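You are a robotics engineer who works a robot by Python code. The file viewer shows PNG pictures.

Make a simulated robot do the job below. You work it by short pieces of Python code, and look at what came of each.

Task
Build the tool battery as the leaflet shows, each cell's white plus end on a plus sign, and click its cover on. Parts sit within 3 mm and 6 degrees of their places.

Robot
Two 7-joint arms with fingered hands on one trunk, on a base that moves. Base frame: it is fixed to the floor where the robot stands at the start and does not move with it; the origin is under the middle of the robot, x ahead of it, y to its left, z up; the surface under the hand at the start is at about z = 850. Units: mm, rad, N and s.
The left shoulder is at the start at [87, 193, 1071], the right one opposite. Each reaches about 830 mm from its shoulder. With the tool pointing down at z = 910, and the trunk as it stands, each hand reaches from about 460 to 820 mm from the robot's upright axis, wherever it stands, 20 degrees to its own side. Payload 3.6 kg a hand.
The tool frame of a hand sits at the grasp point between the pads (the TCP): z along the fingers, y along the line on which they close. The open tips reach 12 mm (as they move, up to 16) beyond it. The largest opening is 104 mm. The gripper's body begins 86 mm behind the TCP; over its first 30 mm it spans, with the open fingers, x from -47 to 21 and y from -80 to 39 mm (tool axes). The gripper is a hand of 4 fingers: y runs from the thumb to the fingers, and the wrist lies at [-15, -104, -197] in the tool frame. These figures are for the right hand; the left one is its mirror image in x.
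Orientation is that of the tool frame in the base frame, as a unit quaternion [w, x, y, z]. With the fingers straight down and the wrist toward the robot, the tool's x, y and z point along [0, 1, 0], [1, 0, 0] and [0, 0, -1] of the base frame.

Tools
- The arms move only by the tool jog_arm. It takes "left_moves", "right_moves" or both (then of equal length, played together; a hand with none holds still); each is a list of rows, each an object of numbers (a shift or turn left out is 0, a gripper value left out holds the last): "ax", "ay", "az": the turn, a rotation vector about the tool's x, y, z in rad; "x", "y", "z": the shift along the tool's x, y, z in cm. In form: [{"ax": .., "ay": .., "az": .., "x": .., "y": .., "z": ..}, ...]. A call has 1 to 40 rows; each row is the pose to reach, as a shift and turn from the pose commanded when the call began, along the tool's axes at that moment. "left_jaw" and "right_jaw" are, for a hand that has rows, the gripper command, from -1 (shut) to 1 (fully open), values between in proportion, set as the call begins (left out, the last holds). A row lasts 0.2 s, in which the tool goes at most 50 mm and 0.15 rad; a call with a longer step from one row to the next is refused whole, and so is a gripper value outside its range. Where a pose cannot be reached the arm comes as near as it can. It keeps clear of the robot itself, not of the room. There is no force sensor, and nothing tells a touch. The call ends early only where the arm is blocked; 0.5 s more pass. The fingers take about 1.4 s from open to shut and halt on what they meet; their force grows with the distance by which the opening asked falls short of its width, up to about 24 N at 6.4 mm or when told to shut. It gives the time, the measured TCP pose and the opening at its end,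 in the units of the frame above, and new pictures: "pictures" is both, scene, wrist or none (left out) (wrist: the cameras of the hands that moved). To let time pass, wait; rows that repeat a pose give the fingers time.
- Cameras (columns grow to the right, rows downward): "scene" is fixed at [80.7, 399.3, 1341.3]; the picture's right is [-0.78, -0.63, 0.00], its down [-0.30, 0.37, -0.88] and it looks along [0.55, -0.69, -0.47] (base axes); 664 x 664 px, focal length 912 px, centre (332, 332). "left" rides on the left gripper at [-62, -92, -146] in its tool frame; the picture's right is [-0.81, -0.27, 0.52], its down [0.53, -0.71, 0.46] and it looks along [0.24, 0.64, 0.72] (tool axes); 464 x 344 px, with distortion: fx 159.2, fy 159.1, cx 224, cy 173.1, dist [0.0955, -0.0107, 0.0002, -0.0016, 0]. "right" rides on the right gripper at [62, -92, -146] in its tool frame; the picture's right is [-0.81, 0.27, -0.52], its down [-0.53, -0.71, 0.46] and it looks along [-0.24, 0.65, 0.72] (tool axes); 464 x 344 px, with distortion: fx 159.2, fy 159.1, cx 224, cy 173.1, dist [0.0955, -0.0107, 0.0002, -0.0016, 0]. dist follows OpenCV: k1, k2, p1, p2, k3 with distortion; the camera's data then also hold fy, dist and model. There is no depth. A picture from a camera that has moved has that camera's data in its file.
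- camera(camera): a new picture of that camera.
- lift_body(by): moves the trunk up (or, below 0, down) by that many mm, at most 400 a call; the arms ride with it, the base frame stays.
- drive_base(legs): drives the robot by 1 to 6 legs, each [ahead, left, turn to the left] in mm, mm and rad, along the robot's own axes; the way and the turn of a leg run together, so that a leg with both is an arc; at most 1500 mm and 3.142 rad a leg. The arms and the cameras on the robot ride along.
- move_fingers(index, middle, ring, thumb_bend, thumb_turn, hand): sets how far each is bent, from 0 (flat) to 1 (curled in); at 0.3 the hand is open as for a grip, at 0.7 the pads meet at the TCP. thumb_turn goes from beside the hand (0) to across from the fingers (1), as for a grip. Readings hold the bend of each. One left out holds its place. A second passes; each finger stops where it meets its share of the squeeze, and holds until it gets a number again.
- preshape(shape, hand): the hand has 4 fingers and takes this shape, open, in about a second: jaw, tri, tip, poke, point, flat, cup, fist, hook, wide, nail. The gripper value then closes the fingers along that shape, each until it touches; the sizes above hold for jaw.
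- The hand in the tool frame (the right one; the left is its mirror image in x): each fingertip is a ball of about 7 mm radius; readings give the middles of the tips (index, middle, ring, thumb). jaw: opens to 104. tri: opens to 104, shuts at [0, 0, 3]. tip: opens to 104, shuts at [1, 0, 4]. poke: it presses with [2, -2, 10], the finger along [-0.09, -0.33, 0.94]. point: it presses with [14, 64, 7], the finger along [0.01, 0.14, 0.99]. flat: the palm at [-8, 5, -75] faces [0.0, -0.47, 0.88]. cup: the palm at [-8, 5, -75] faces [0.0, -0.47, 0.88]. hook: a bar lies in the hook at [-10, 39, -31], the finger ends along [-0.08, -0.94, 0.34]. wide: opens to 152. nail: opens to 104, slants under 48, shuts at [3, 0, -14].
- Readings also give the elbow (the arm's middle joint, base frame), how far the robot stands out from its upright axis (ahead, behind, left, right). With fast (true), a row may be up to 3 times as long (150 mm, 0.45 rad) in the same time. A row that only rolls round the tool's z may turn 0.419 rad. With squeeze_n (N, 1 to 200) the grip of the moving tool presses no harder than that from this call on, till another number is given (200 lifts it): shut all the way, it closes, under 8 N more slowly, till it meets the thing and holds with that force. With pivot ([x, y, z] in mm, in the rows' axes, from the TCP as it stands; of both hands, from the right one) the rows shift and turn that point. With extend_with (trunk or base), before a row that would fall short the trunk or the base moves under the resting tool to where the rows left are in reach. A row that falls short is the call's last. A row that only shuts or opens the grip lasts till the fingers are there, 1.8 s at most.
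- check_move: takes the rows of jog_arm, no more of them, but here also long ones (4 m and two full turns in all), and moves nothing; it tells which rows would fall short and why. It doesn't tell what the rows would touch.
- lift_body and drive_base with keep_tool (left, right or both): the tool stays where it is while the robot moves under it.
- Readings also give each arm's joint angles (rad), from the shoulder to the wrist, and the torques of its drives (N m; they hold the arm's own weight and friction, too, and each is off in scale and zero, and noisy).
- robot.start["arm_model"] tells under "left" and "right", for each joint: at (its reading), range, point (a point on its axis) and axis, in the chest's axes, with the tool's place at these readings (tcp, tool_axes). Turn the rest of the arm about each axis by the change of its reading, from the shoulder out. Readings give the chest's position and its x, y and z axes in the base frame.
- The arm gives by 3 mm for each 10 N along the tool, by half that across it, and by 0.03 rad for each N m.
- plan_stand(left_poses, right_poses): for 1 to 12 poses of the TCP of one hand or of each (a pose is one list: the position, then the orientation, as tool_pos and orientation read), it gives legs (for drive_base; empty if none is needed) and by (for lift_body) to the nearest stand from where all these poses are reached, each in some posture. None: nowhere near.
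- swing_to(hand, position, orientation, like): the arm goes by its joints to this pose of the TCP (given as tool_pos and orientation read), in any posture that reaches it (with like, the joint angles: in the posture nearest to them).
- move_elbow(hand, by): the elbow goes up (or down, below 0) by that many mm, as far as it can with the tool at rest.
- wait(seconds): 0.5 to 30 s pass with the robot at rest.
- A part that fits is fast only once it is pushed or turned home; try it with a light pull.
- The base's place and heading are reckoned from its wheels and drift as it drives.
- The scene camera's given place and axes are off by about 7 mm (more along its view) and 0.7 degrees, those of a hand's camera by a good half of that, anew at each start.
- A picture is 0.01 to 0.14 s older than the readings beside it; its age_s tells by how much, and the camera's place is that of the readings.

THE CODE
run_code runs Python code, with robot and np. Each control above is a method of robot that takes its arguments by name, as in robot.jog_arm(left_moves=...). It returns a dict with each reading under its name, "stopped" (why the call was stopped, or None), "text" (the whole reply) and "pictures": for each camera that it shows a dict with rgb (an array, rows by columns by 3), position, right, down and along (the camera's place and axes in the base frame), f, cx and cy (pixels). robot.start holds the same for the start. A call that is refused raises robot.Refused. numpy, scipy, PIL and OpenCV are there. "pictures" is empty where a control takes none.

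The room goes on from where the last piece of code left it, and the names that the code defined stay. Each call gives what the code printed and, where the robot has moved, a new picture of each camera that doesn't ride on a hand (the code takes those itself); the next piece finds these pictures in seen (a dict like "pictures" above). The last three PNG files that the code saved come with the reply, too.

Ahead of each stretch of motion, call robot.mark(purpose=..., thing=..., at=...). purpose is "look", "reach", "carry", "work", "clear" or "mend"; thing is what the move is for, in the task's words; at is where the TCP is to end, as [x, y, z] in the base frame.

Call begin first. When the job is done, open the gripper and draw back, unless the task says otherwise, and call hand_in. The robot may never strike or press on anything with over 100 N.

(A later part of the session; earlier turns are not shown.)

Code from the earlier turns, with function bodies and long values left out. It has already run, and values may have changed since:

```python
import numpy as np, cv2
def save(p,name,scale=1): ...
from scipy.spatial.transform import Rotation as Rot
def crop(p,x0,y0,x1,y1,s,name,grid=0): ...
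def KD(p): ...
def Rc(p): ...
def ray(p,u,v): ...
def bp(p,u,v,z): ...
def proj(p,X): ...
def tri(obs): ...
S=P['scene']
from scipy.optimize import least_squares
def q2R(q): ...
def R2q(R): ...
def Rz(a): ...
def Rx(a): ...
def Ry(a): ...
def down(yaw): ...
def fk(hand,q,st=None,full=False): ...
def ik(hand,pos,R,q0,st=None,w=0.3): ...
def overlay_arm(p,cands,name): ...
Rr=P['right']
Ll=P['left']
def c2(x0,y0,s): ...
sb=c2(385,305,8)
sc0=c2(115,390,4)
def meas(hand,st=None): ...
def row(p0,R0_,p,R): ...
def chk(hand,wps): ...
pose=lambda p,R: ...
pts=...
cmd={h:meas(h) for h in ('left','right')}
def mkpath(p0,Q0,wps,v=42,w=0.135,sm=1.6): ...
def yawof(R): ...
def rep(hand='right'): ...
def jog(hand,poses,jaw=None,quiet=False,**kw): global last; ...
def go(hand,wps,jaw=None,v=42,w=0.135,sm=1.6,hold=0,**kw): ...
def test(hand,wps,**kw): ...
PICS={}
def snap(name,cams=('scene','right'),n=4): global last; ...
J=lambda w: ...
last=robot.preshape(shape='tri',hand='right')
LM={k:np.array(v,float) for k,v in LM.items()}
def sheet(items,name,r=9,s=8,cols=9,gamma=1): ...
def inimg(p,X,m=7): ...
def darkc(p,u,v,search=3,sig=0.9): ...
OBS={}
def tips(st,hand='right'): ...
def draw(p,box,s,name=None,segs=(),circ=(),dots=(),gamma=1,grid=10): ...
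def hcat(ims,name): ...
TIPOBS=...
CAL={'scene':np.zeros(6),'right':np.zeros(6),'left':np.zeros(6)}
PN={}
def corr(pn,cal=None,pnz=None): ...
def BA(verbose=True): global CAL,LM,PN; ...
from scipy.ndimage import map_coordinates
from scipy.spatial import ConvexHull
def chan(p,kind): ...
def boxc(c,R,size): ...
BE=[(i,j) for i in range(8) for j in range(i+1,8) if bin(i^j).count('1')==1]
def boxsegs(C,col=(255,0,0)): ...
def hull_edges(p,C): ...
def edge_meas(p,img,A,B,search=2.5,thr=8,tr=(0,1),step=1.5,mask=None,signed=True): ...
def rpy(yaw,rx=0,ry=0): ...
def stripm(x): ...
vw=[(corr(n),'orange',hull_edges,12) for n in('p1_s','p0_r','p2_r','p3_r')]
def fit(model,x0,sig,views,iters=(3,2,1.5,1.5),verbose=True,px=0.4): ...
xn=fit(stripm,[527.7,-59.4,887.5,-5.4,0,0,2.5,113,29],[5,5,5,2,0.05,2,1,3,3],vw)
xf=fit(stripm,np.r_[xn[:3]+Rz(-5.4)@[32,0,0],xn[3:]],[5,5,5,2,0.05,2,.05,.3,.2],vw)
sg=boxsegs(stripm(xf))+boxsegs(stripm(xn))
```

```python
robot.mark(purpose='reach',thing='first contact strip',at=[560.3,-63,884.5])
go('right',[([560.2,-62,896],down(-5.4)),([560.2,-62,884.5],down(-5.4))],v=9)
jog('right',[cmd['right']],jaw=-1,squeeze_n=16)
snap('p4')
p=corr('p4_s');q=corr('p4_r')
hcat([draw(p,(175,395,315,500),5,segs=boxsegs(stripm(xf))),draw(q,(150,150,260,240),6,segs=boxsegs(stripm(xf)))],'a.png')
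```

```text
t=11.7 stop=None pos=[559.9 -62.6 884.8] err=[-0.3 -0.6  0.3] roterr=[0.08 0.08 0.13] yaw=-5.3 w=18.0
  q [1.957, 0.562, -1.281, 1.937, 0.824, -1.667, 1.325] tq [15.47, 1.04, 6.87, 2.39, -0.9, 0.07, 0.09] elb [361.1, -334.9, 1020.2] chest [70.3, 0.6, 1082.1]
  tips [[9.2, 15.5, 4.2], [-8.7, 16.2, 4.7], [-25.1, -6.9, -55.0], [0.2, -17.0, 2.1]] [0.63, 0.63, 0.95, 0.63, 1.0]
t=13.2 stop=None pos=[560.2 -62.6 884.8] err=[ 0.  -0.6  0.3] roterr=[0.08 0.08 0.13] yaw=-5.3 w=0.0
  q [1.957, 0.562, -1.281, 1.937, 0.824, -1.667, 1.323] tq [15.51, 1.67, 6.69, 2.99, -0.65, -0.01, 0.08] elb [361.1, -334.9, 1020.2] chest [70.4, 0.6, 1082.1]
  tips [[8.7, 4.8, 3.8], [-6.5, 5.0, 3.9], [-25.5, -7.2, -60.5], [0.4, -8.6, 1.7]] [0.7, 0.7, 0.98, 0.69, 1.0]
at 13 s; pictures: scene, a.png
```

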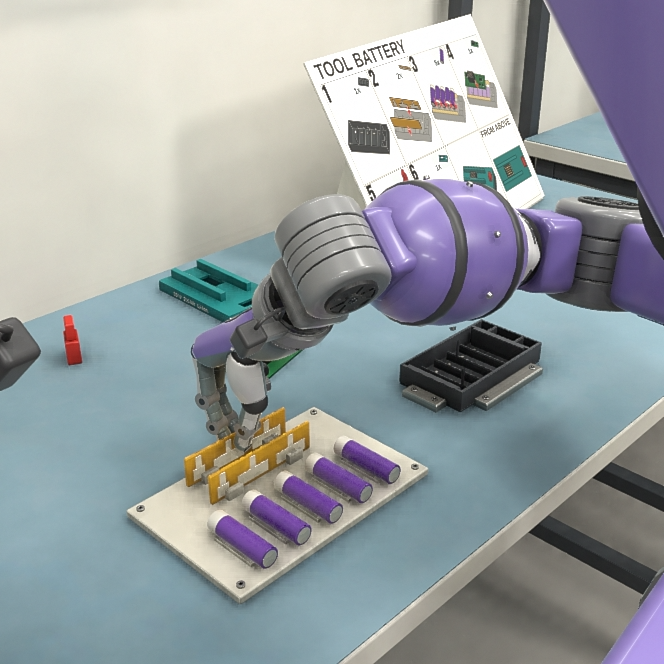

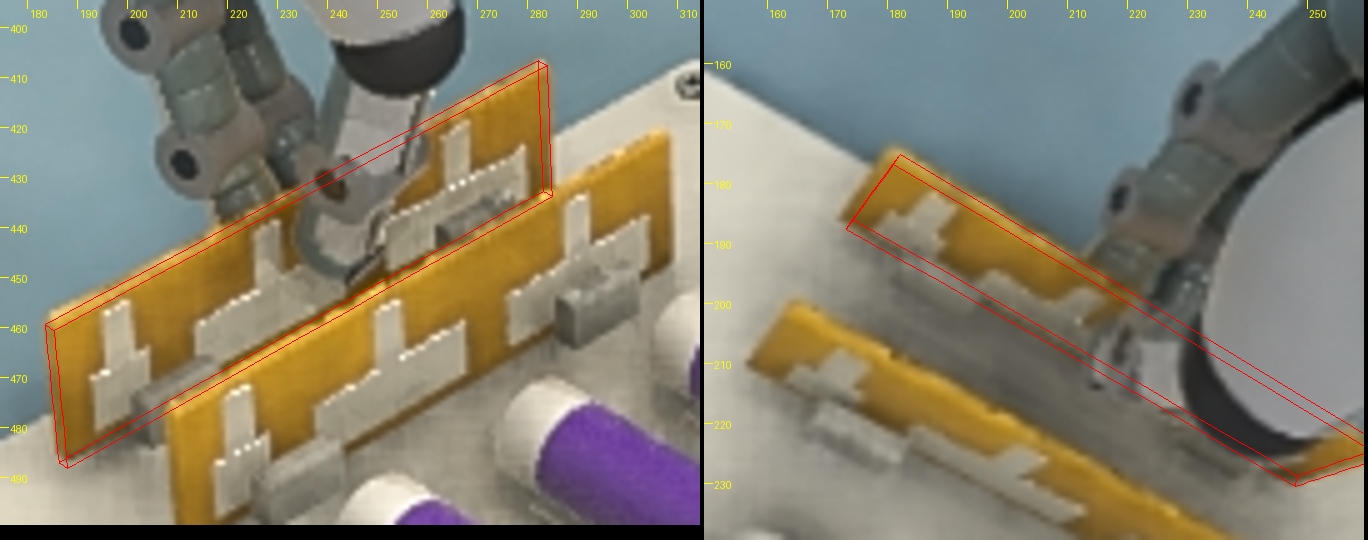

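```python
def housm(x): # centre x,y, ztop, yaw, W(x), L(y), H
    R=Rz(x[3]);return boxc([x[0],x[1],x[2]-x[6]/2],R,x[4:7])
# corner index = 4*ix+2*iy+iz
def hs_edges(p,C):
    out=[]
    for i,j in hull_edges(p,C):
        if i%2==0 and j%2==0: out+=[(i,j,(0,0.12)),(i,j,(0.88,1))]
        else: out.append((i,j))
    return out
def top_edges(p,C): return [(i,j) for i,j in hull_edges(p,C) if i%2 or j%2]
xh=fit(housm,[482.5,-335,877,-5.3,79,140,24],[5,5,5,2,3,3,3],[(corr('p1_s'),'dark',hs_edges,15),(corr('p0_r'),'dark',top_edges,15),(corr('p2_r'),'dark',top_edges,15)],iters=(4,3,2,1.5))
sg=boxsegs(housm(xh))
hcat([draw(corr('p1_s'),(390,310,550,420),5,segs=sg,gamma=0.6),draw(corr('p0_r'),(130,215,230,320),5,segs=sg,gamma=0.6)],'a.png')
```

```text
x [482.02, -334.25, 875.11, -5.37, 79.04, 139.57, 22.64]
  sd [0.12, 0.21, 0.14, 0.08, 0.16, 0.23, 0.19] n/med [(149, 0.15), (66, 0.33), (64, 0.35)]
at 13 s; pictures: a.png
```

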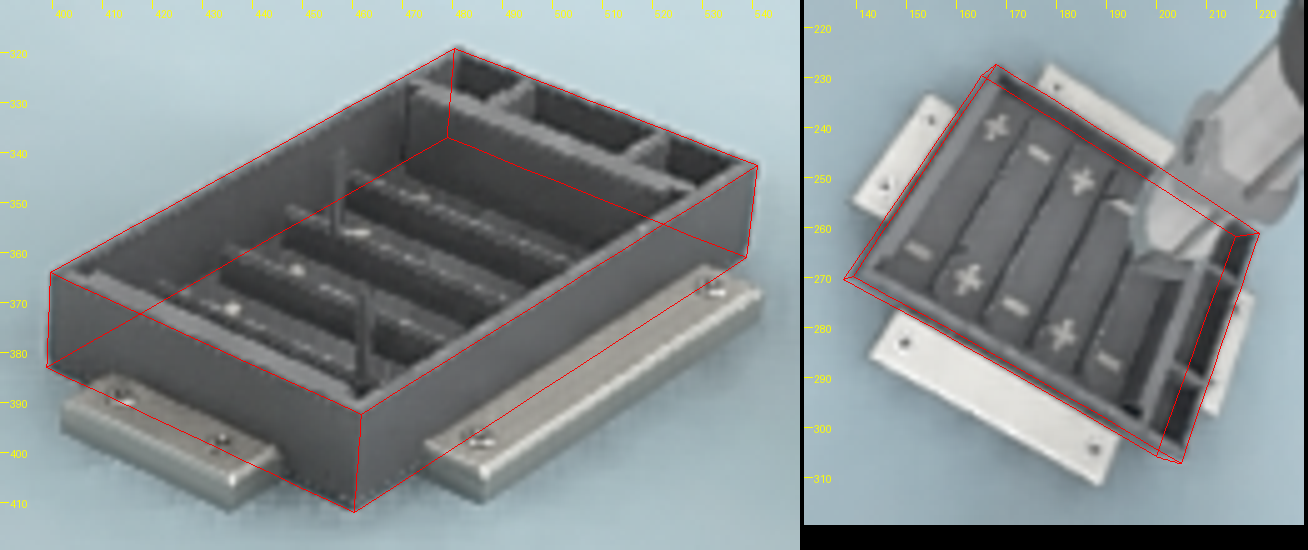

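```python
def HW(u,v,z): return np.r_[xh[:2]+Rz(xh[3])[:2,:2]@[u,v],z]
def WH(X): return np.r_[Rz(-xh[3])[:2,:2]@(np.array(X)[:2]-xh[:2]),X[2]]
t=HW(35.5,10,912)
robot.mark(purpose='carry',thing='first contact strip',at=HW(35.5,10,888).tolist())
go('right',[([560.2,-62,897],down(-5.4),10),([558,-75,928],down(-5.4),25),(t+[3,25,16],down(-5.4)),(t,down(-5.4),20)])
snap('p5')
save(PICS['p5_r'],'a.png',3)
draw(corr('p5_s'),(385,255,555,420),8,'b.png',gamma=0.6)
draw(corr('p5_r'),(120,165,290,330),8,'c.png',gamma=0.6)
```

```text
t=16.1 stop=None pos=[ 517.8 -327.8  911.1] err=[-0.5 -0.2 -0.9] roterr=[0.09 0.24 0.13] yaw=-5.3 w=0.0
  q [1.838, 1.361, -1.066, 2.072, 1.141, -1.302, 0.808] tq [10.37, 4.2, 6.62, 1.88, -0.7, 0.22, 0.13] elb [173.9, -492.3, 1055.5] chest [71.1, 0.6, 1080.8]
  tips [[8.3, 5.0, 3.4], [-9.2, -0.4, 2.1], [-25.0, -4.1, -66.3], [0.6, -1.7, 1.7]] [0.71, 0.72, 1.0, 0.72, 1.0]
at 16 s; pictures: scene, a.png, b.png, c.png
```

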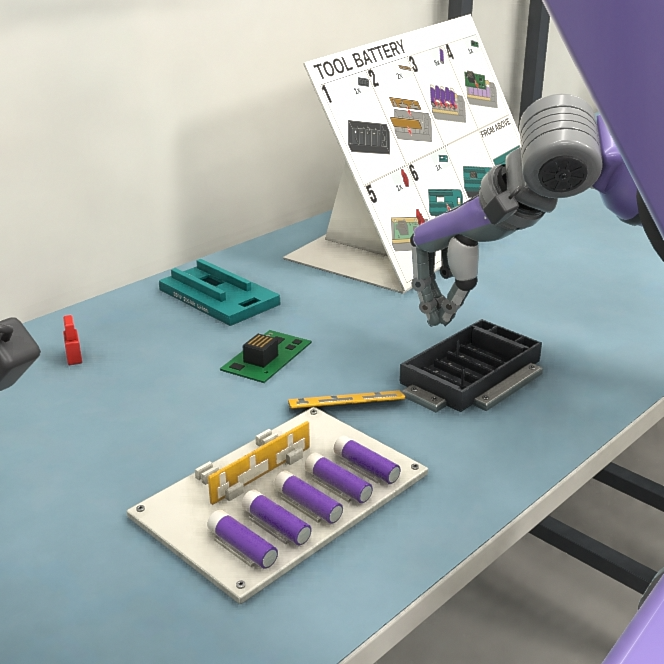

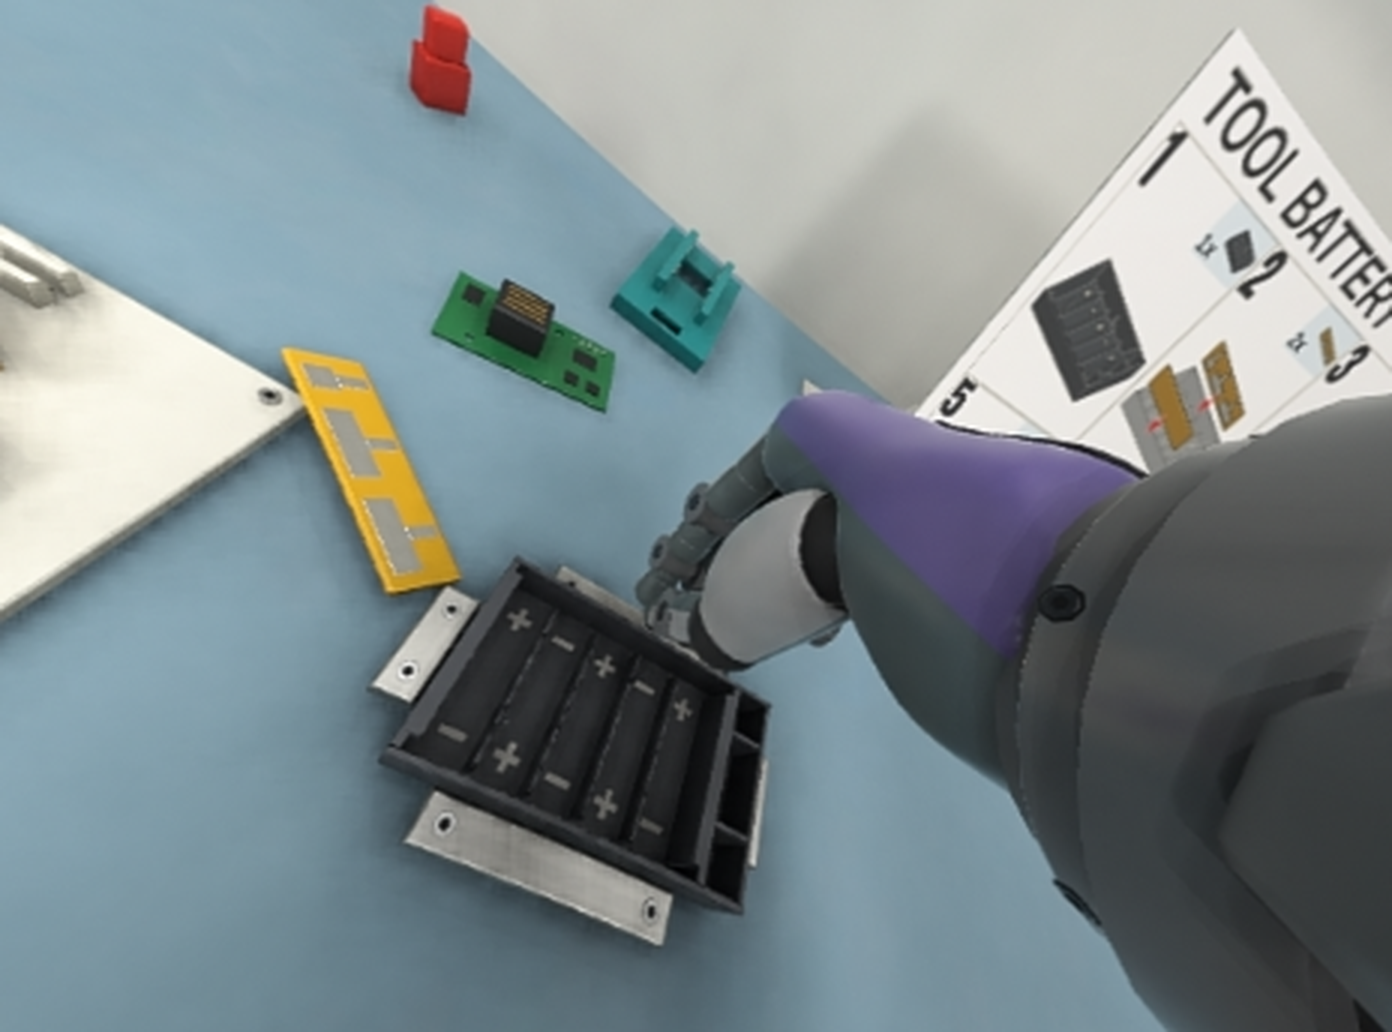

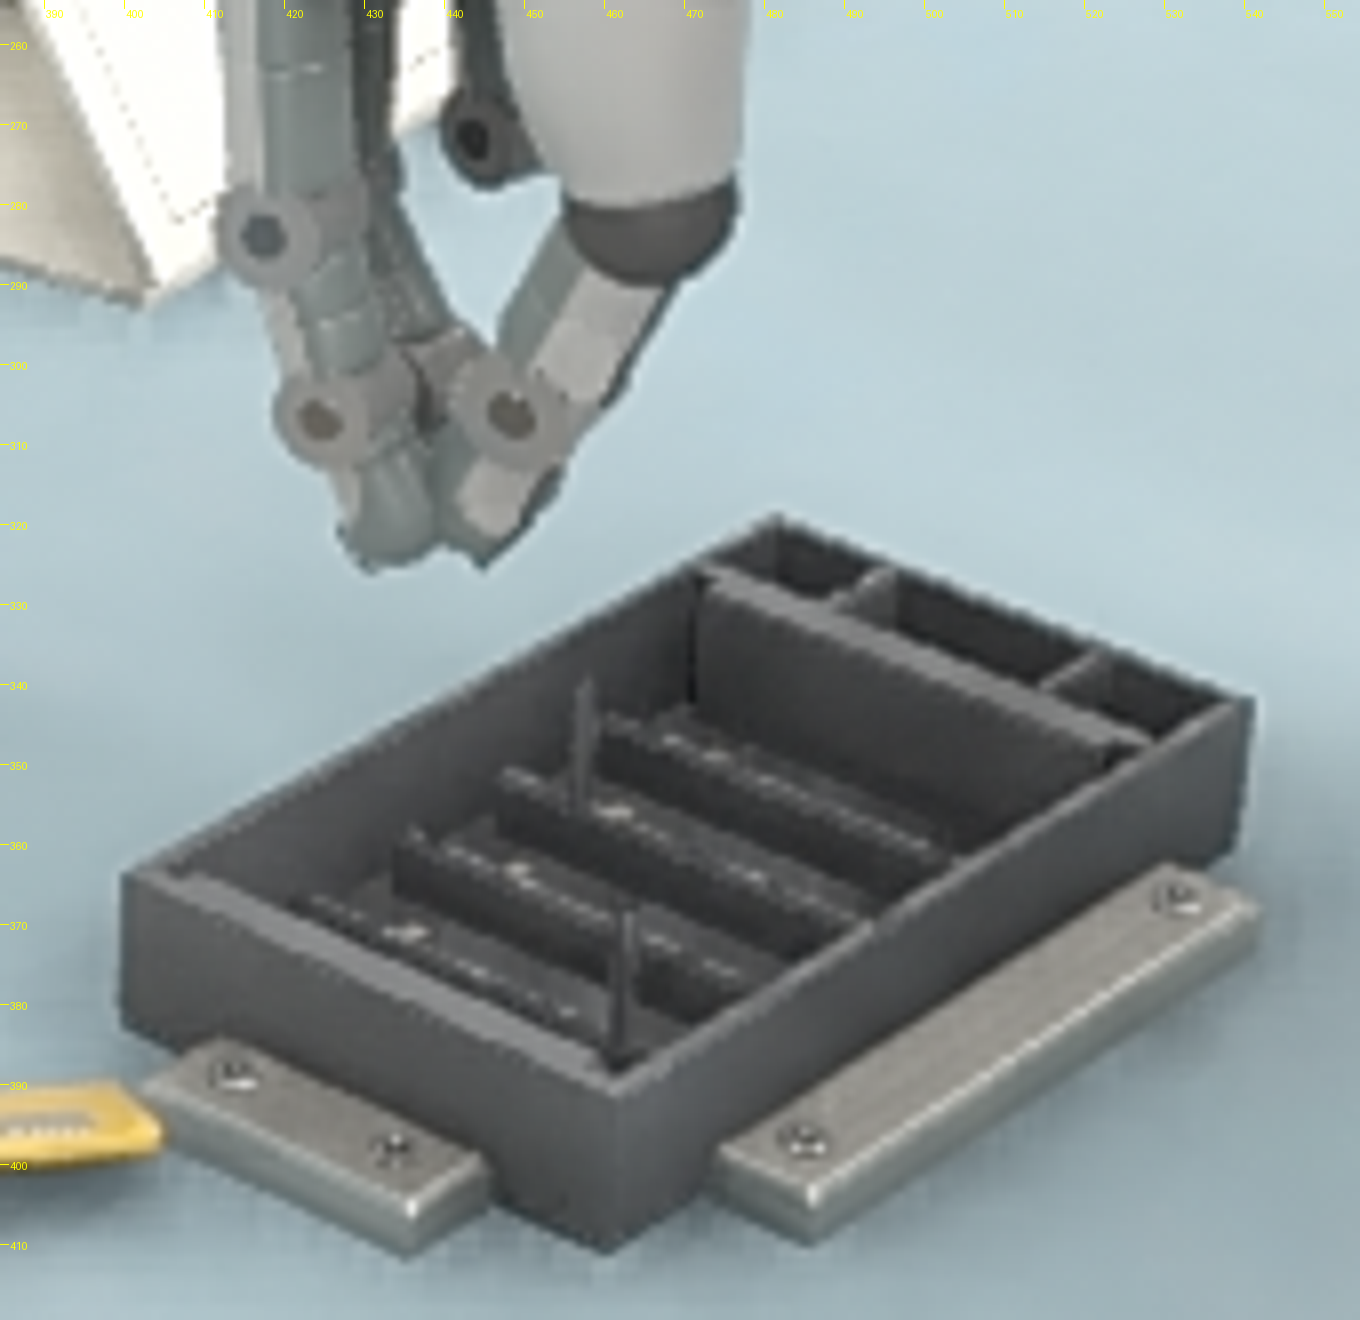

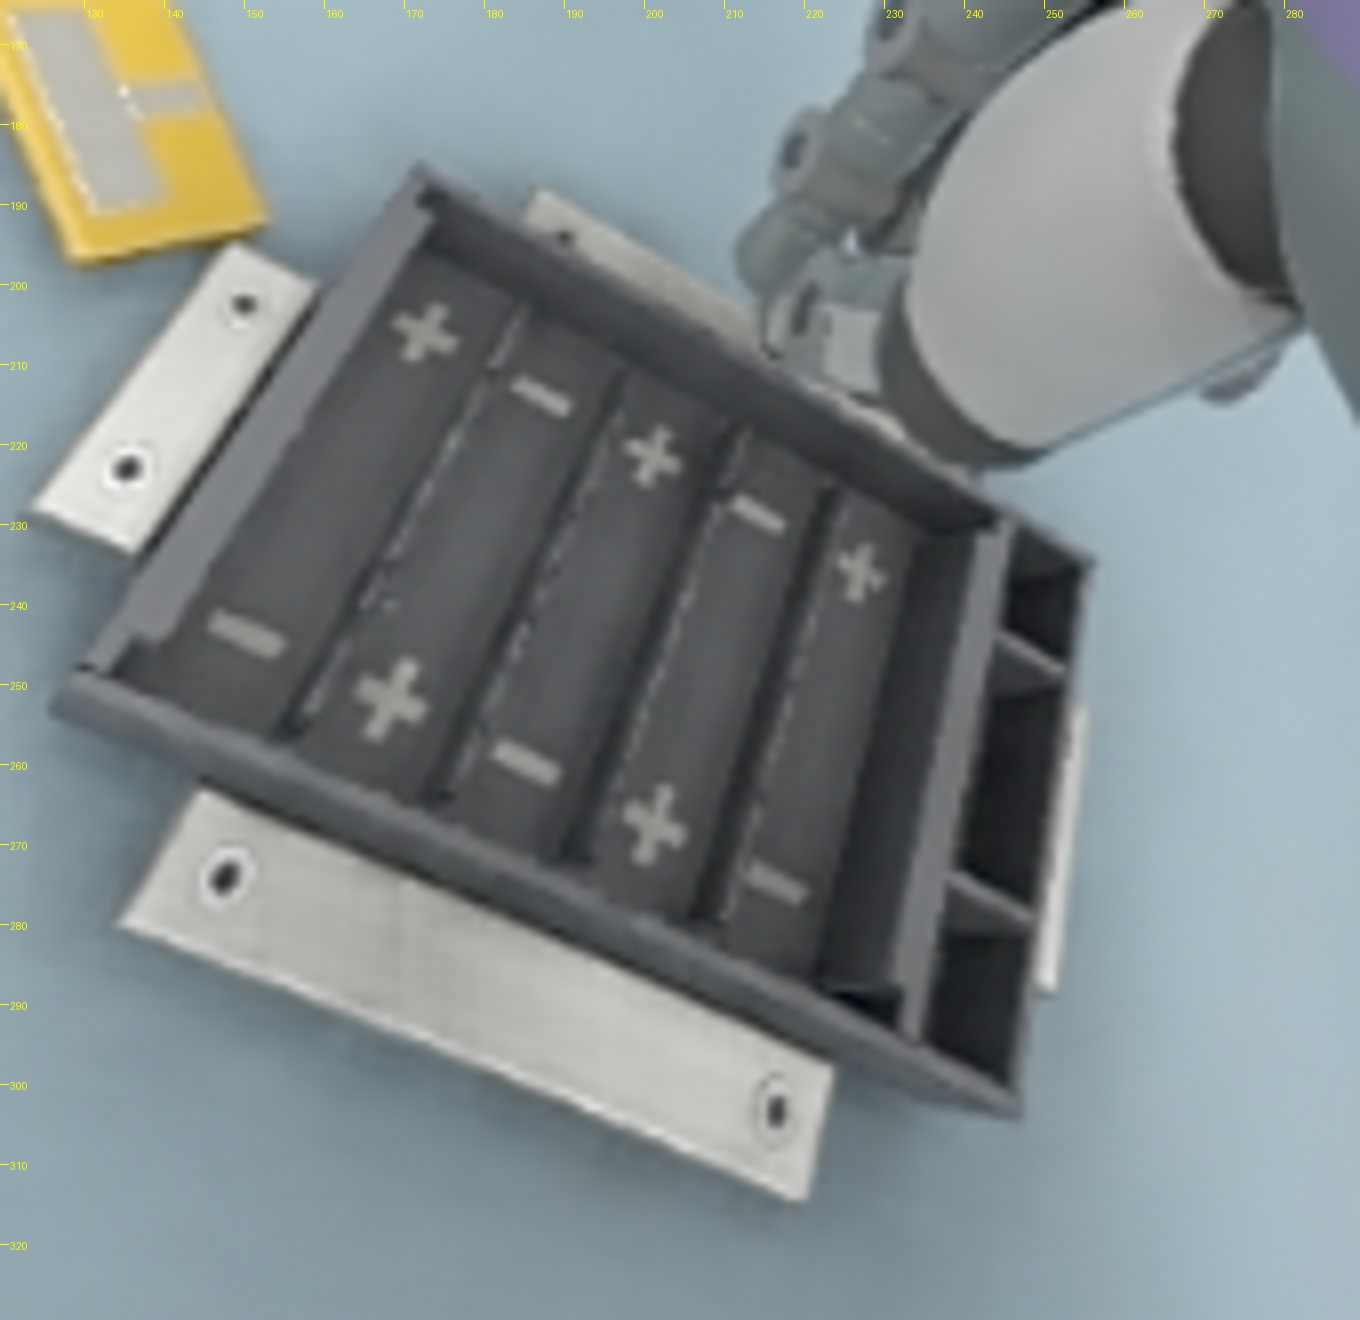

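```python
snap('p5',n=6)
draw(corr('p5_s'),(275,370,425,430),9,'a.png')
draw(corr('p5_r'),(70,100,175,215),10,'b.png')
```

```text
at 16 s; pictures: a.png, b.png
```

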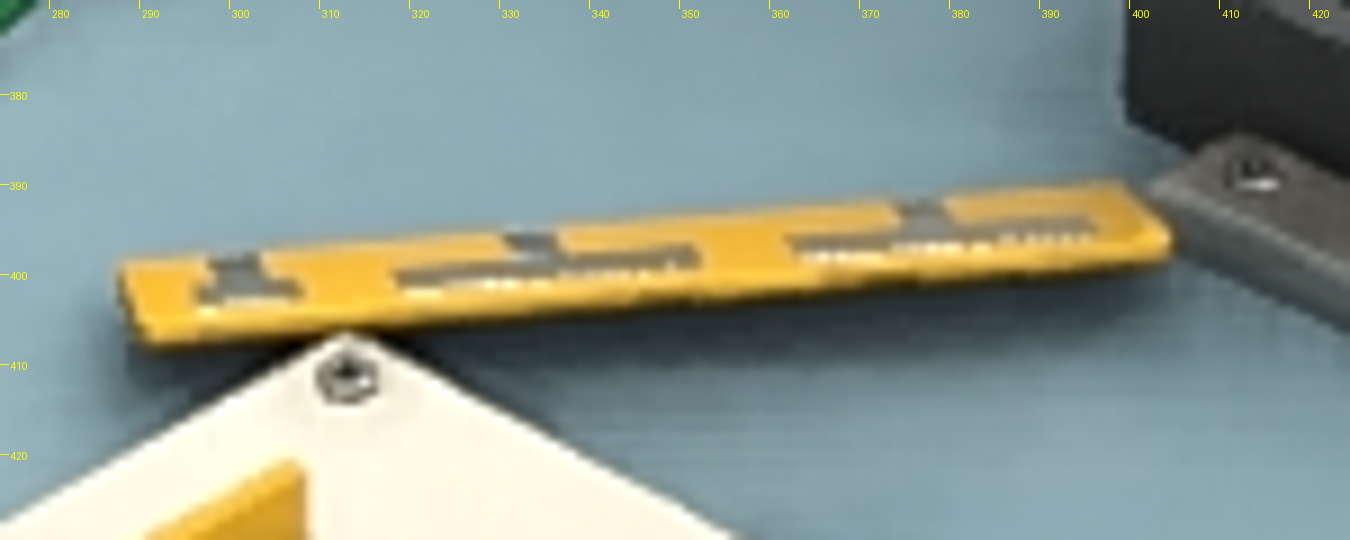

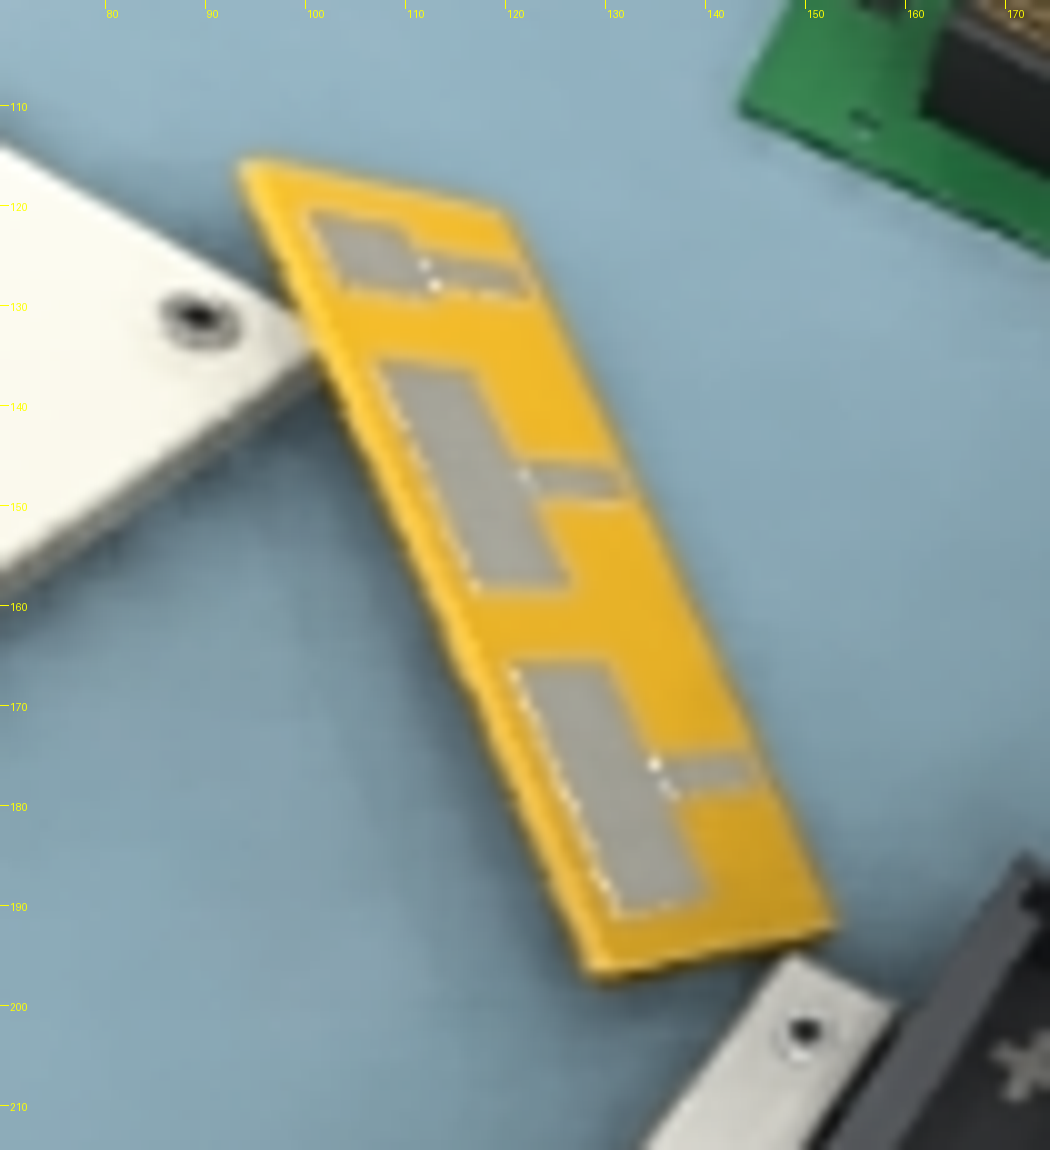

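```python
def addobs(pn,names,search=2.5):
    c=corr(pn);it=[]
    for k in names:
        uv=inimg(c,LM[k],4)
        if uv is not None: OBS[pn,k]=darkc(PICS[pn],*uv,search=search);it.append((pn,k,OBS[pn,k]))
    return it
it=addobs('p5_r',['s1','s2','s3','s4','s5','t2'])+addobs('p4_r',['t1','t2'])
sheet(it,'a.png')
BA()
a=c2(275,370,9);b=c2(70,100,10)
cs=[]
for s_,r_ in [((118,266),(505,210)),((145,340),(238,160)),((1172,245),(590,975)),((1125,183),(838,925))]:
    X,r=tri([(corr('p5_s'),*a(*s_)),(corr('p5_r'),*b(*r_))]);print(X.round(1),r);cs.append(X)
```

```text
scene [0.1  0.19 0.2 ] [-0.4  2.6 -8. ]
right [-0.06 -0.2   0.12] [ 2.5  1.1 -5.1]
left [-0.03  0.16 -0.39] [ 2.3 -0.2 -2.7]
p0_l [-0.02 -0.    0.02] [-0.02 -0.04 -0.  ]
p0_r [0.2  0.03 0.03] [-0.1   0.16  0.27]
p2_r [-0.1   0.02 -0.02] [-0.08 -0.18  0.01]
p3_r [ 0.01 -0.02  0.05] [0.47 0.23 0.21]
p4_r [-0.02  0.01 -0.03] [-0.3  -0.83 -0.21]
p5_r [ 0.   -0.01 -0.02] [ 0.06  0.13 -0.17]
{'s1': [503.3, -258.9, 859.7], 's2': [477.4, -256.6, 859.6], 's3': [438.5, -290.7, 859.6], 's4': [431.1, -371.8, 859.6], 's5': [535.0, -299.5, 859.6], 't1': [574.9, 38.0, 859.8], 't2': [555.8, -163.3, 859.8], 't3': [429.2, -151.3, 859.9], 't4': [448.4, 50.0, 859.9]}
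rms 0.17708845408130475 {('p3_s', 0): [1.5, 0.8], ('p3_s', 3): [-0.1, -1.3], ('p3_r', 0): [-0.8, 0.3], ('p3_r', 1): [-1.0, -0.6], ('p2_s', 2): [0.8, -0.5], ('p2_s', 3): [-0.4, -1.4]}
[ 597.2 -172.8  853. ] [array([-0.1, -0.1]), array([-0. ,  0.1])]
[ 577.  -154.1  861. ] [array([-0.4, -0.5]), array([-0.2,  0.5])]
[ 499.  -236.6  862.7] [array([-0.2, -0.1]), array([-0. ,  0.2])]
[ 518.8 -256.   853.9] [array([-0.4, -0.3]), array([-0.1,  0.4])]
at 16 s; pictures: a.png
```

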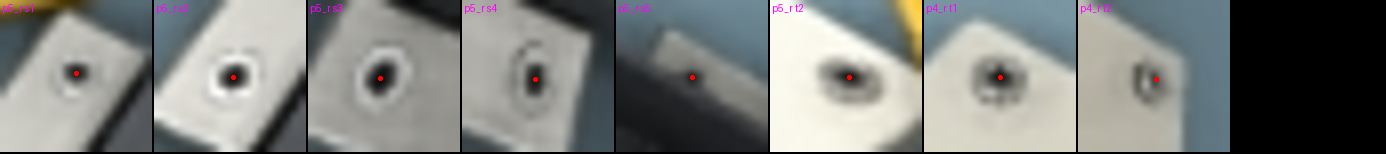

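```python
def cyl_pts(p,c,ax,r,t0,t1):
    # the two outline lines of a cylinder as seen from p
    d=c-p['position'];d=d-ax*(d@ax);D=np.linalg.norm(d);d/=D;n=np.cross(ax,d);s=r/D
    out=[]
    for sg in(1,-1):
        o=r*(sg*n*np.sqrt(1-s*s)-d*s);out+=[c+o+ax*t0,c+o+ax*t1]
    return out
def ring(c,ax,r,n=24):
    e1=np.cross(ax,[0,0,1.]);e1/=np.linalg.norm(e1);e2=np.cross(e1,ax);t=np.arange(n)*2*np.pi/n
    return c+r*(np.cos(t)[:,None]*e1+np.sin(t)[:,None]*e2)
def cellax(x): return Rz(x[3])@Ry(-x[4])@[1.,0,0]
def cellsegs(p,x,r=9.1,L=65,col=(255,0,0)):
    c=np.array(x[:3]);ax=cellax(x);q=cyl_pts(p,c,ax,r,-L/2,L/2);sg=[(q[0],q[1],col),(q[2],q[3],col)]
    for t in(-L/2,L/2):
        g=ring(c+ax*t,ax,r);sg+=[(g[i],g[(i+1)%24],col) for i in range(24)]
    return sg
def fitcell(x0,pics,sig=(4,4,3,3,0.05),purple=(-32.5,23.5),r=9.1,verbose=True,iters=(4,3,2,1.5),mask=None):
    # x: centre, yaw of the plus end, pitch
    def model(x):
        c=np.array(x[:3]);ax=cellax(x);P_=[]
        for p in pics: P_+=cyl_pts(p,c,ax,r,purple[0],purple[1])
        return np.r_[np.array(P_),ring(c+ax*purple[0],ax,r),ring(c+ax*purple[1],ax,r)]
    n=4*len(pics)
    def mk(k):
        def ed(p,C):
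            cen=proj(p,C[n:].mean(0))[0];out=[]
            def orient(i,j):
                a,b=proj(p,[C[i],C[j]]);t=b-a
                return (i,j) if np.array([t[1],-t[0]])@((a+b)/2-cen)>0 else (j,i)
            out+=[orient(4*k,4*k+1),orient(4*k+2,4*k+3)]
            for o in(n,n+24):
                cc=C[o:o+24].mean(0)
                for i in range(0,24,2):
                    m=C[o+(i+1)%24];v=p['position']-m
                    if (m-cc)@v/np.linalg.norm(v)/r>0.35: out.append(orient(o+i,o+(i+2)%24))
            return out
        return ed
    return fit(model,x0,sig,[(p,'purple',mk(k),10,mask[k] if mask else None) for k,p in enumerate(pics)],iters=iters,verbose=verbose)
tc=np.mean([LM[k] for k in('t1','t2','t3','t4')],0);print(tc)
g=[bp(corr('p1_s'),*sc0(X,Y),867) for X,Y in[(620,673),(756,578),(884,494),(1004,412),(1117,339)]];print(np.round(g,1))
pc=[corr(n) for n in('p1_s','p2_r','p3_r','p0_l')]
CELL=[fitcell(np.r_[c+Rz(-5.4)@[32.5,0,0],-5.4,0],pc) for c in g]
hcat([draw(p,b,s,segs=sum([cellsegs(p,x) for x in CELL],[])) for p,b,s in[(pc[0],(195,425,410,580),3.4),(pc[1],(45,230,230,344),3.4)]],'a.png')
xn=fit(stripm,xn,[5,5,5,2,0.05,2,1,3,3],[(corr('p5_s'),'orange',hull_edges,12)]+[(corr(n),'orange',hull_edges,12) for n in('p0_r','p2_r','p3_r')])
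```

```text
[502.0764521  -56.62017435 859.84613233]
[[ 444.5   22.2  867. ]
 [ 441.8  -14.6  867. ]
 [ 438.1  -50.2  867. ]
 [ 435.   -86.6  867. ]
 [ 431.1 -121.8  867. ]]
x [476.1, 18.49, 865.54, -5.36, -0.02]
  sd [0.06, 0.03, 0.07, 0.09, 0.05] n/med [(77, 0.16), (125, 0.75), (159, 0.39), (33, 0.07)]
x [473.21, -17.76, 865.26, -5.33, -0.02]
  sd [0.07, 0.04, 0.09, 0.11, 0.05] n/med [(62, 0.12), (107, 0.23), (125, 0.46), (36, 0.25)]
x [469.72, -54.36, 864.86, -5.57, -0.02]
  sd [0.09, 0.06, 0.11, 0.13, 0.05] n/med [(60, 0.11), (95, 0.25), (97, 0.3), (38, 0.47)]
x [466.49, -90.64, 864.81, -5.72, -0.02]
  sd [0.17, 0.12, 0.16, 0.17, 0.05] n/med [(57, 0.11), (77, 0.45), (45, 0.15), (42, 0.36)]
x [462.77, -126.48, 865.24, -6.4, -0.02]
  sd [0.17, 0.16, 0.19, 0.2, 0.05] n/med [(55, 0.22), (66, 0.45), (40, 0.25), (52, 0.4)]
x [527.76, -59.47, 887.03, -5.47, 0.0, -0.2, 2.61, 113.65, 28.56]
  sd [0.1, 0.1, 0.09, 0.06, 0.05, 0.44, 0.21, 0.25, 0.19] n/med [(154, 0.13), (82, 0.21), (57, 0.25), (96, 0.28)]
at 16 s; pictures: a.png
```

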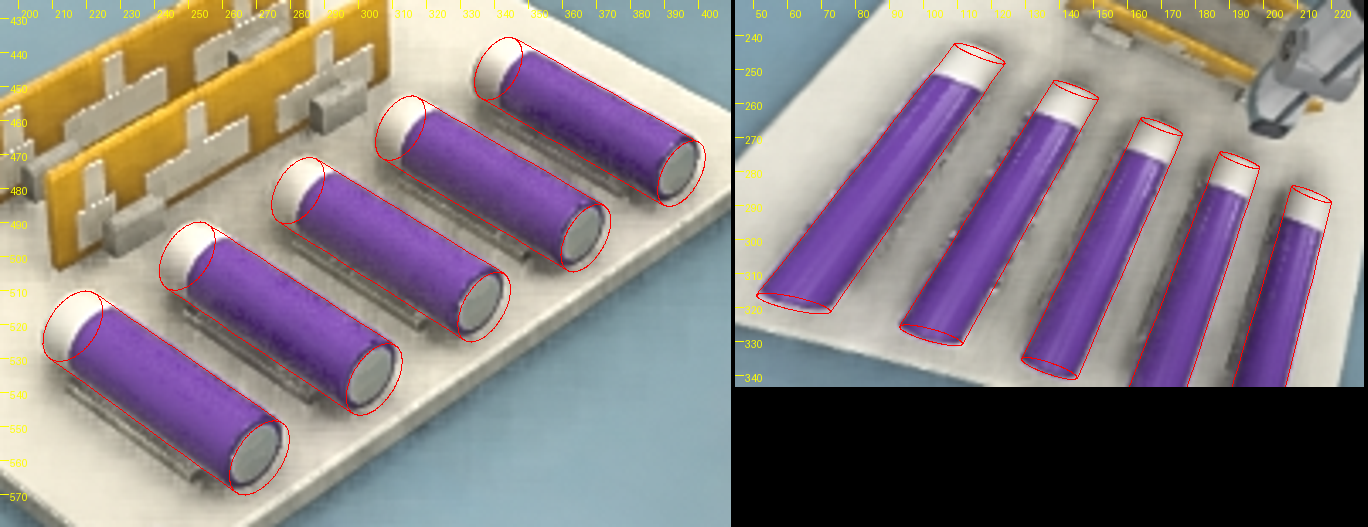

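```python
robot.mark(purpose='reach',thing='second contact strip',at=[527.5,-59.5,879.5])
go('right',[([524,-200,918],down(-5.4)),([527.5,-59,912],down(-5.4)),([527.5,-59,879.5],down(-5.4),12)],jaw=J(12))
snap('p6',n=3)
jog('right',[cmd['right']],jaw=-1,squeeze_n=6)
snap('p7',n=3)
robot.mark(purpose='carry',thing='second contact strip',at=HW(35.5,10,885).tolist())
go('right',[([527.5,-59,883.5],down(-5.4))],v=4,sm=1)
snap('p8',n=3)
hcat([draw(corr(n+'_s'),(200,410,320,510),3.8,segs=boxsegs(stripm(xn))) for n in('p6','p7','p8')],'a.png')
hcat([draw(corr(n+'_r'),(160,160,270,240),4.2) for n in('p6','p7','p8')],'b.png')
```

```text
t=18.7 stop=None pos=[526.6 -61.1 879.4] err=[-0.9 -2.1 -0.1] roterr=[0.08 0.08 0.13] yaw=-5.3 w=11.6
  q [1.932, 0.581, -1.283, 2.063, 0.815, -1.73, 1.405] tq [15.08, 1.19, 6.62, 2.71, -0.76, -0.12, 0.14] elb [357.4, -340.5, 1012.6] chest [70.1, 1.0, 1083.0]
  tips [[7.8, 13.3, 4.1], [-9.4, 13.4, 4.7], [-25.2, -7.3, -55.1], [0.3, -12.9, 2.7]] [0.66, 0.65, 0.95, 0.66, 1.0]
t=19.8 stop=None pos=[526.7 -60.9 879.8] err=[-0.8 -1.9  0.3] roterr=[0.08 0.08 0.13] yaw=-5.3 w=1.1
  q [1.932, 0.581, -1.283, 2.063, 0.815, -1.731, 1.405] tq [14.38, 1.5, 6.53, 3.0, -0.78, -0.05, 0.07] elb [357.4, -340.5, 1012.6] chest [70.2, 1.1, 1083.0]
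  tips [[9.4, 6.5, 4.0], [-9.2, 7.4, 3.4], [-25.6, -6.6, -56.4], [0.2, -7.1, 2.6]] [0.7, 0.7, 0.96, 0.71, 1.0]
t=20.7 stop=None pos=[527.4 -59.5 883. ] err=[-0.1 -0.5 -0.5] roterr=[0.08 0.08 0.13] yaw=-5.3 w=0.2
  q [1.937, 0.581, -1.278, 2.063, 0.822, -1.735, 1.401] tq [15.13, 1.21, 6.44, 2.53, -0.73, -0.16, 0.01] elb [357.4, -344.9, 1018.3] chest [70.2, 1.1, 1083.0]
  tips [[8.2, 6.6, 4.4], [-9.2, 7.4, 3.4], [-25.4, -6.3, -64.2], [0.2, -7.1, 2.6]] [0.7, 0.7, 1.0, 0.7, 1.0]
at 21 s; pictures: scene, a.png, b.png
```

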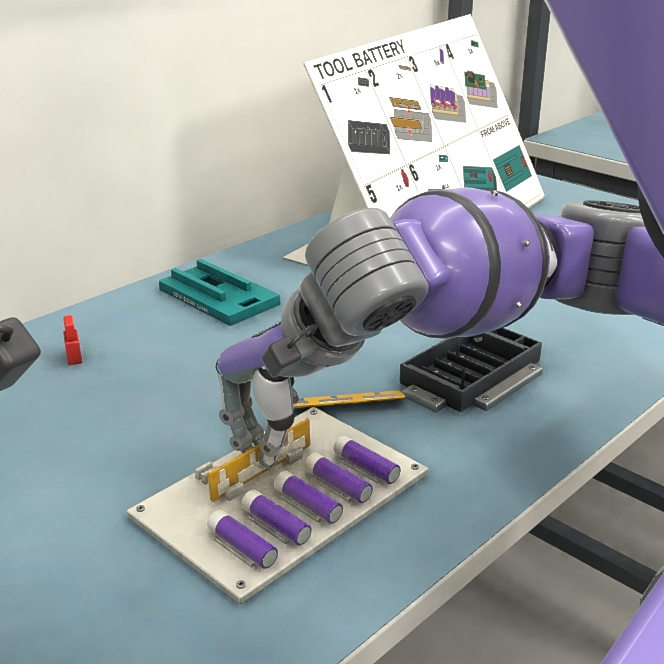

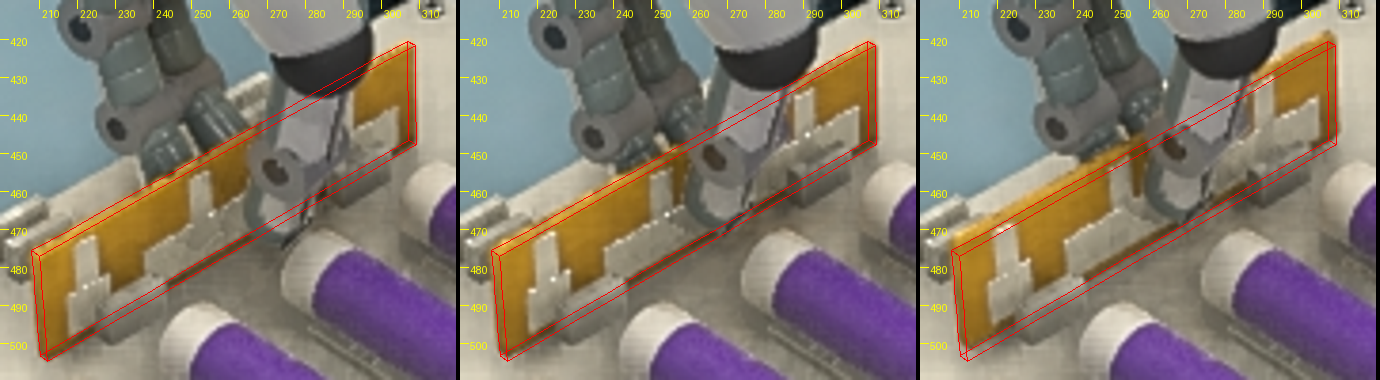

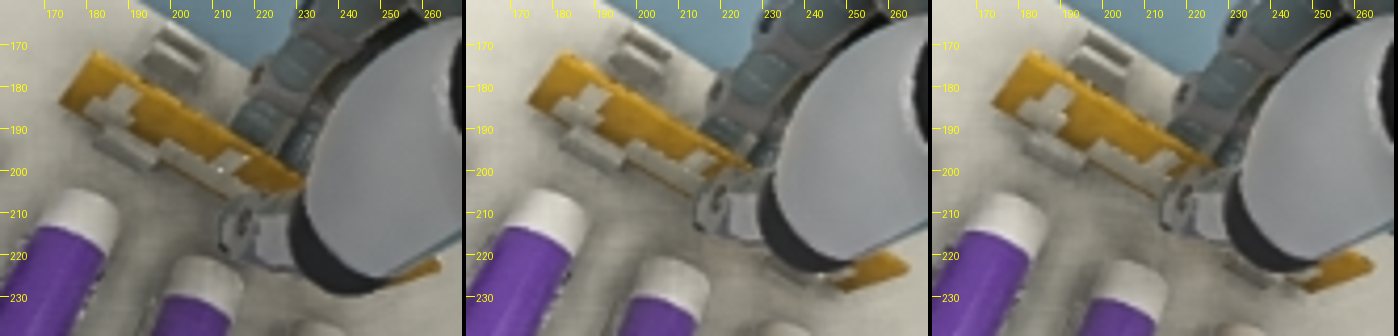

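```python
go('right',[([527.5,-59,895],down(-5.4))],v=5,sm=1)
snap('p9',n=3)
def poly(ptsl):
    a=np.array(ptsl,np.float32);return lambda u: cv2.pointPolygonTest(a,(float(u[0]),float(u[1])),False)>=0
handmask_r=poly([(210,203),(232,196),(236,175),(290,160),(290,205),(262,217),(250,223),(243,228),(210,218)])
def fingermask(p,r=13):
    T=tips(p['st']);pp,R=meas('right',p['st'])
    ptsl=[T[3],T[3]+R@[0,-8,-14],T[3]+R@[0,-18,-30]]
    cs=[(proj(p,X)[0],r*0.8*p['f']/np.linalg.norm(X-p['position'])) for X in ptsl]
    return lambda u: any(np.hypot(*(u-c))<rr for c,rr in cs)
def fitstrip(n,x0,sig=(4,4,4,3,3,8,.02,.05,.05),**kw):
    s,r=corr(n+'_s'),corr(n+'_r')
    x=fit(stripm,x0,sig,[(s,'orange',hull_edges,12,fingermask(s)),(r,'orange',hull_edges,12,handmask_r)],**kw)
    pp,R=meas('right',s['st']);print('  in tool:',(R.T@(x[:3]-pp)).round(1))
    return x
xs=xn.copy()
x7=fitstrip('p7',xs);x8=fitstrip('p8',x7+np.r_[0,0,3.5,[0]*6]);x9=fitstrip('p9',x8+np.r_[0,0,11.5,[0]*6])
hcat([draw(corr('p9_s'),(195,395,320,510),5.5,segs=boxsegs(stripm(x9))),draw(corr('p9_r'),(160,160,275,240),6,segs=boxsegs(stripm(x9)))],'a.png')
```

```text
t=21.9 stop=None pos=[528.5 -60.6 894.6] err=[ 1.  -1.6 -0.4] roterr=[0.08 0.08 0.13] yaw=-5.3 w=0.1
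  q [1.957, 0.574, -1.258, 2.058, 0.846, -1.754, 1.393] tq [15.02, 1.58, 6.66, 2.47, -0.78, -0.04, 0.03] elb [359.0, -339.6, 1021.9] chest [70.1, 1.2, 1083.0]
  tips [[8.2, 6.6, 4.4], [-9.2, 7.4, 3.4], [-25.4, -5.2, -65.4], [0.2, -7.1, 2.6]] [0.7, 0.7, 1.0, 0.7, 1.0]
x [529.32, -60.72, 886.27, -6.16, -0.12, 0.95, 2.61, 113.65, 28.56]
  sd [0.19, 0.2, 0.22, 0.1, 0.14, 0.3, 0.02, 0.05, 0.05] n/med [(108, 0.12), (58, 0.21)]
  in tool: [ 0.4  2.6 -6.5]
x [529.08, -60.58, 889.12, -5.77, -0.03, 2.18, 2.61, 113.64, 28.57]
  sd [0.16, 0.14, 0.17, 0.1, 0.13, 0.26, 0.02, 0.05, 0.05] n/med [(116, 0.11), (60, 0.16)]
  in tool: [-0.9  1.8 -6.1]
x [530.11, -59.86, 901.45, -8.0, -0.87, 4.63, 2.61, 113.64, 28.59]
  sd [0.17, 0.17, 0.18, 0.1, 0.12, 0.24, 0.02, 0.05, 0.05] n/med [(159, 0.12), (76, 0.29)]
  in tool: [ 0.9  1.5 -6.9]
at 22 s; pictures: scene, a.png
```

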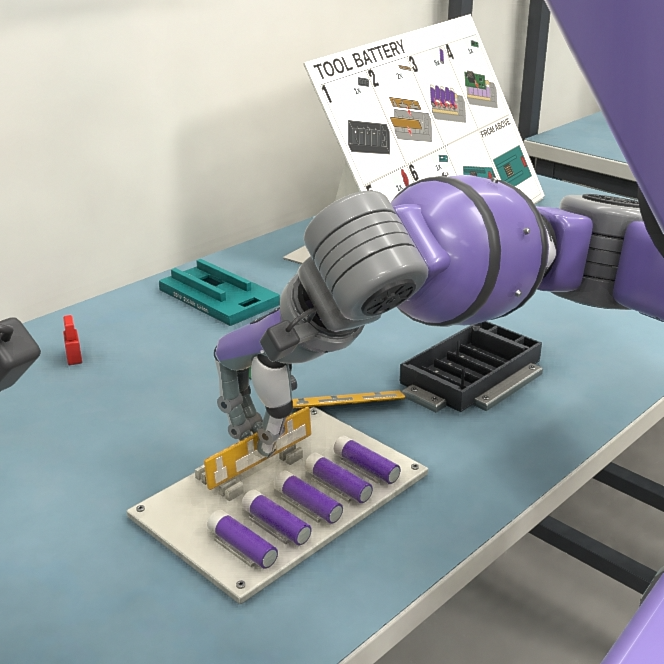

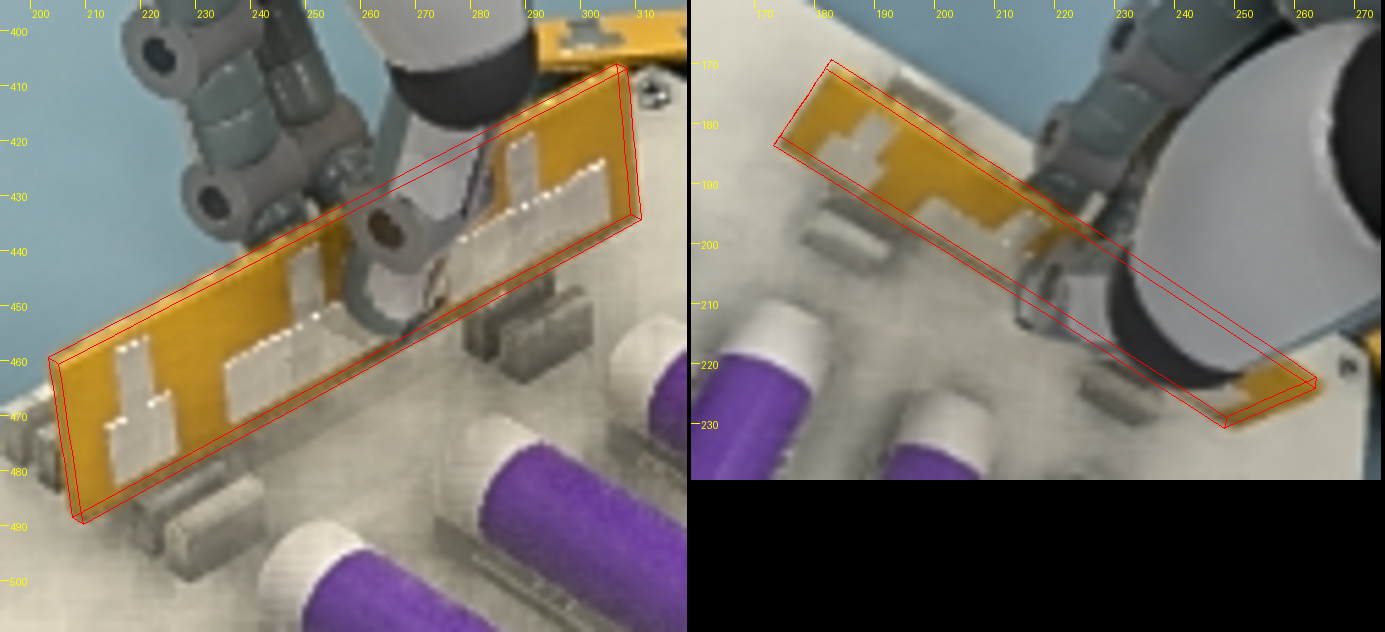

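```python
go('right',[([527.5,-59,903],down(-5.4))],v=3,sm=1)
snap('p10',n=3)
x10=fitstrip('p10',x9+np.r_[0,0,8,[0]*6])
print(robot.camera(camera='scene')['time'])
hcat([draw(corr('p10_s'),(195,385,320,500),5.5,segs=boxsegs(stripm(x10))),draw(corr('p10_r'),(160,160,275,240),6,segs=boxsegs(stripm(x10)))],'a.png')
```

```text
t=23.0 stop=None pos=[527.2 -60.  903.3] err=[-0.3 -1.   0.3] roterr=[0.09 0.24 0.13] yaw=-5.3 w=0.1
  q [1.969, 0.571, -1.244, 2.056, 0.862, -1.768, 1.388] tq [15.2, 1.08, 6.71, 2.5, -0.79, -0.04, 0.08] elb [360.1, -337.5, 1022.9] chest [70.1, 1.1, 1083.0]
  tips [[8.2, 6.6, 4.4], [-9.2, 7.4, 3.4], [-25.4, -5.2, -65.4], [0.2, -7.1, 2.6]] [0.7, 0.7, 1.0, 0.7, 1.0]
x [529.5, -60.09, 909.78, -8.12, -0.98, 4.44, 2.62, 113.64, 28.6]
  sd [0.14, 0.12, 0.14, 0.1, 0.12, 0.24, 0.02, 0.05, 0.05] n/med [(154, 0.1), (81, 0.22)]
  in tool: [ 0.1  2.3 -6.5]
Traceback (most recent call last):
  File "code26", line 5, in <module>
    print(robot.camera(camera='scene')['time'])
          ~~~~~~~~~~~~~~~~~~~~~~~~~~~~^^^^^^^^
KeyError: 'time'
at 23 s; pictures: scene
```

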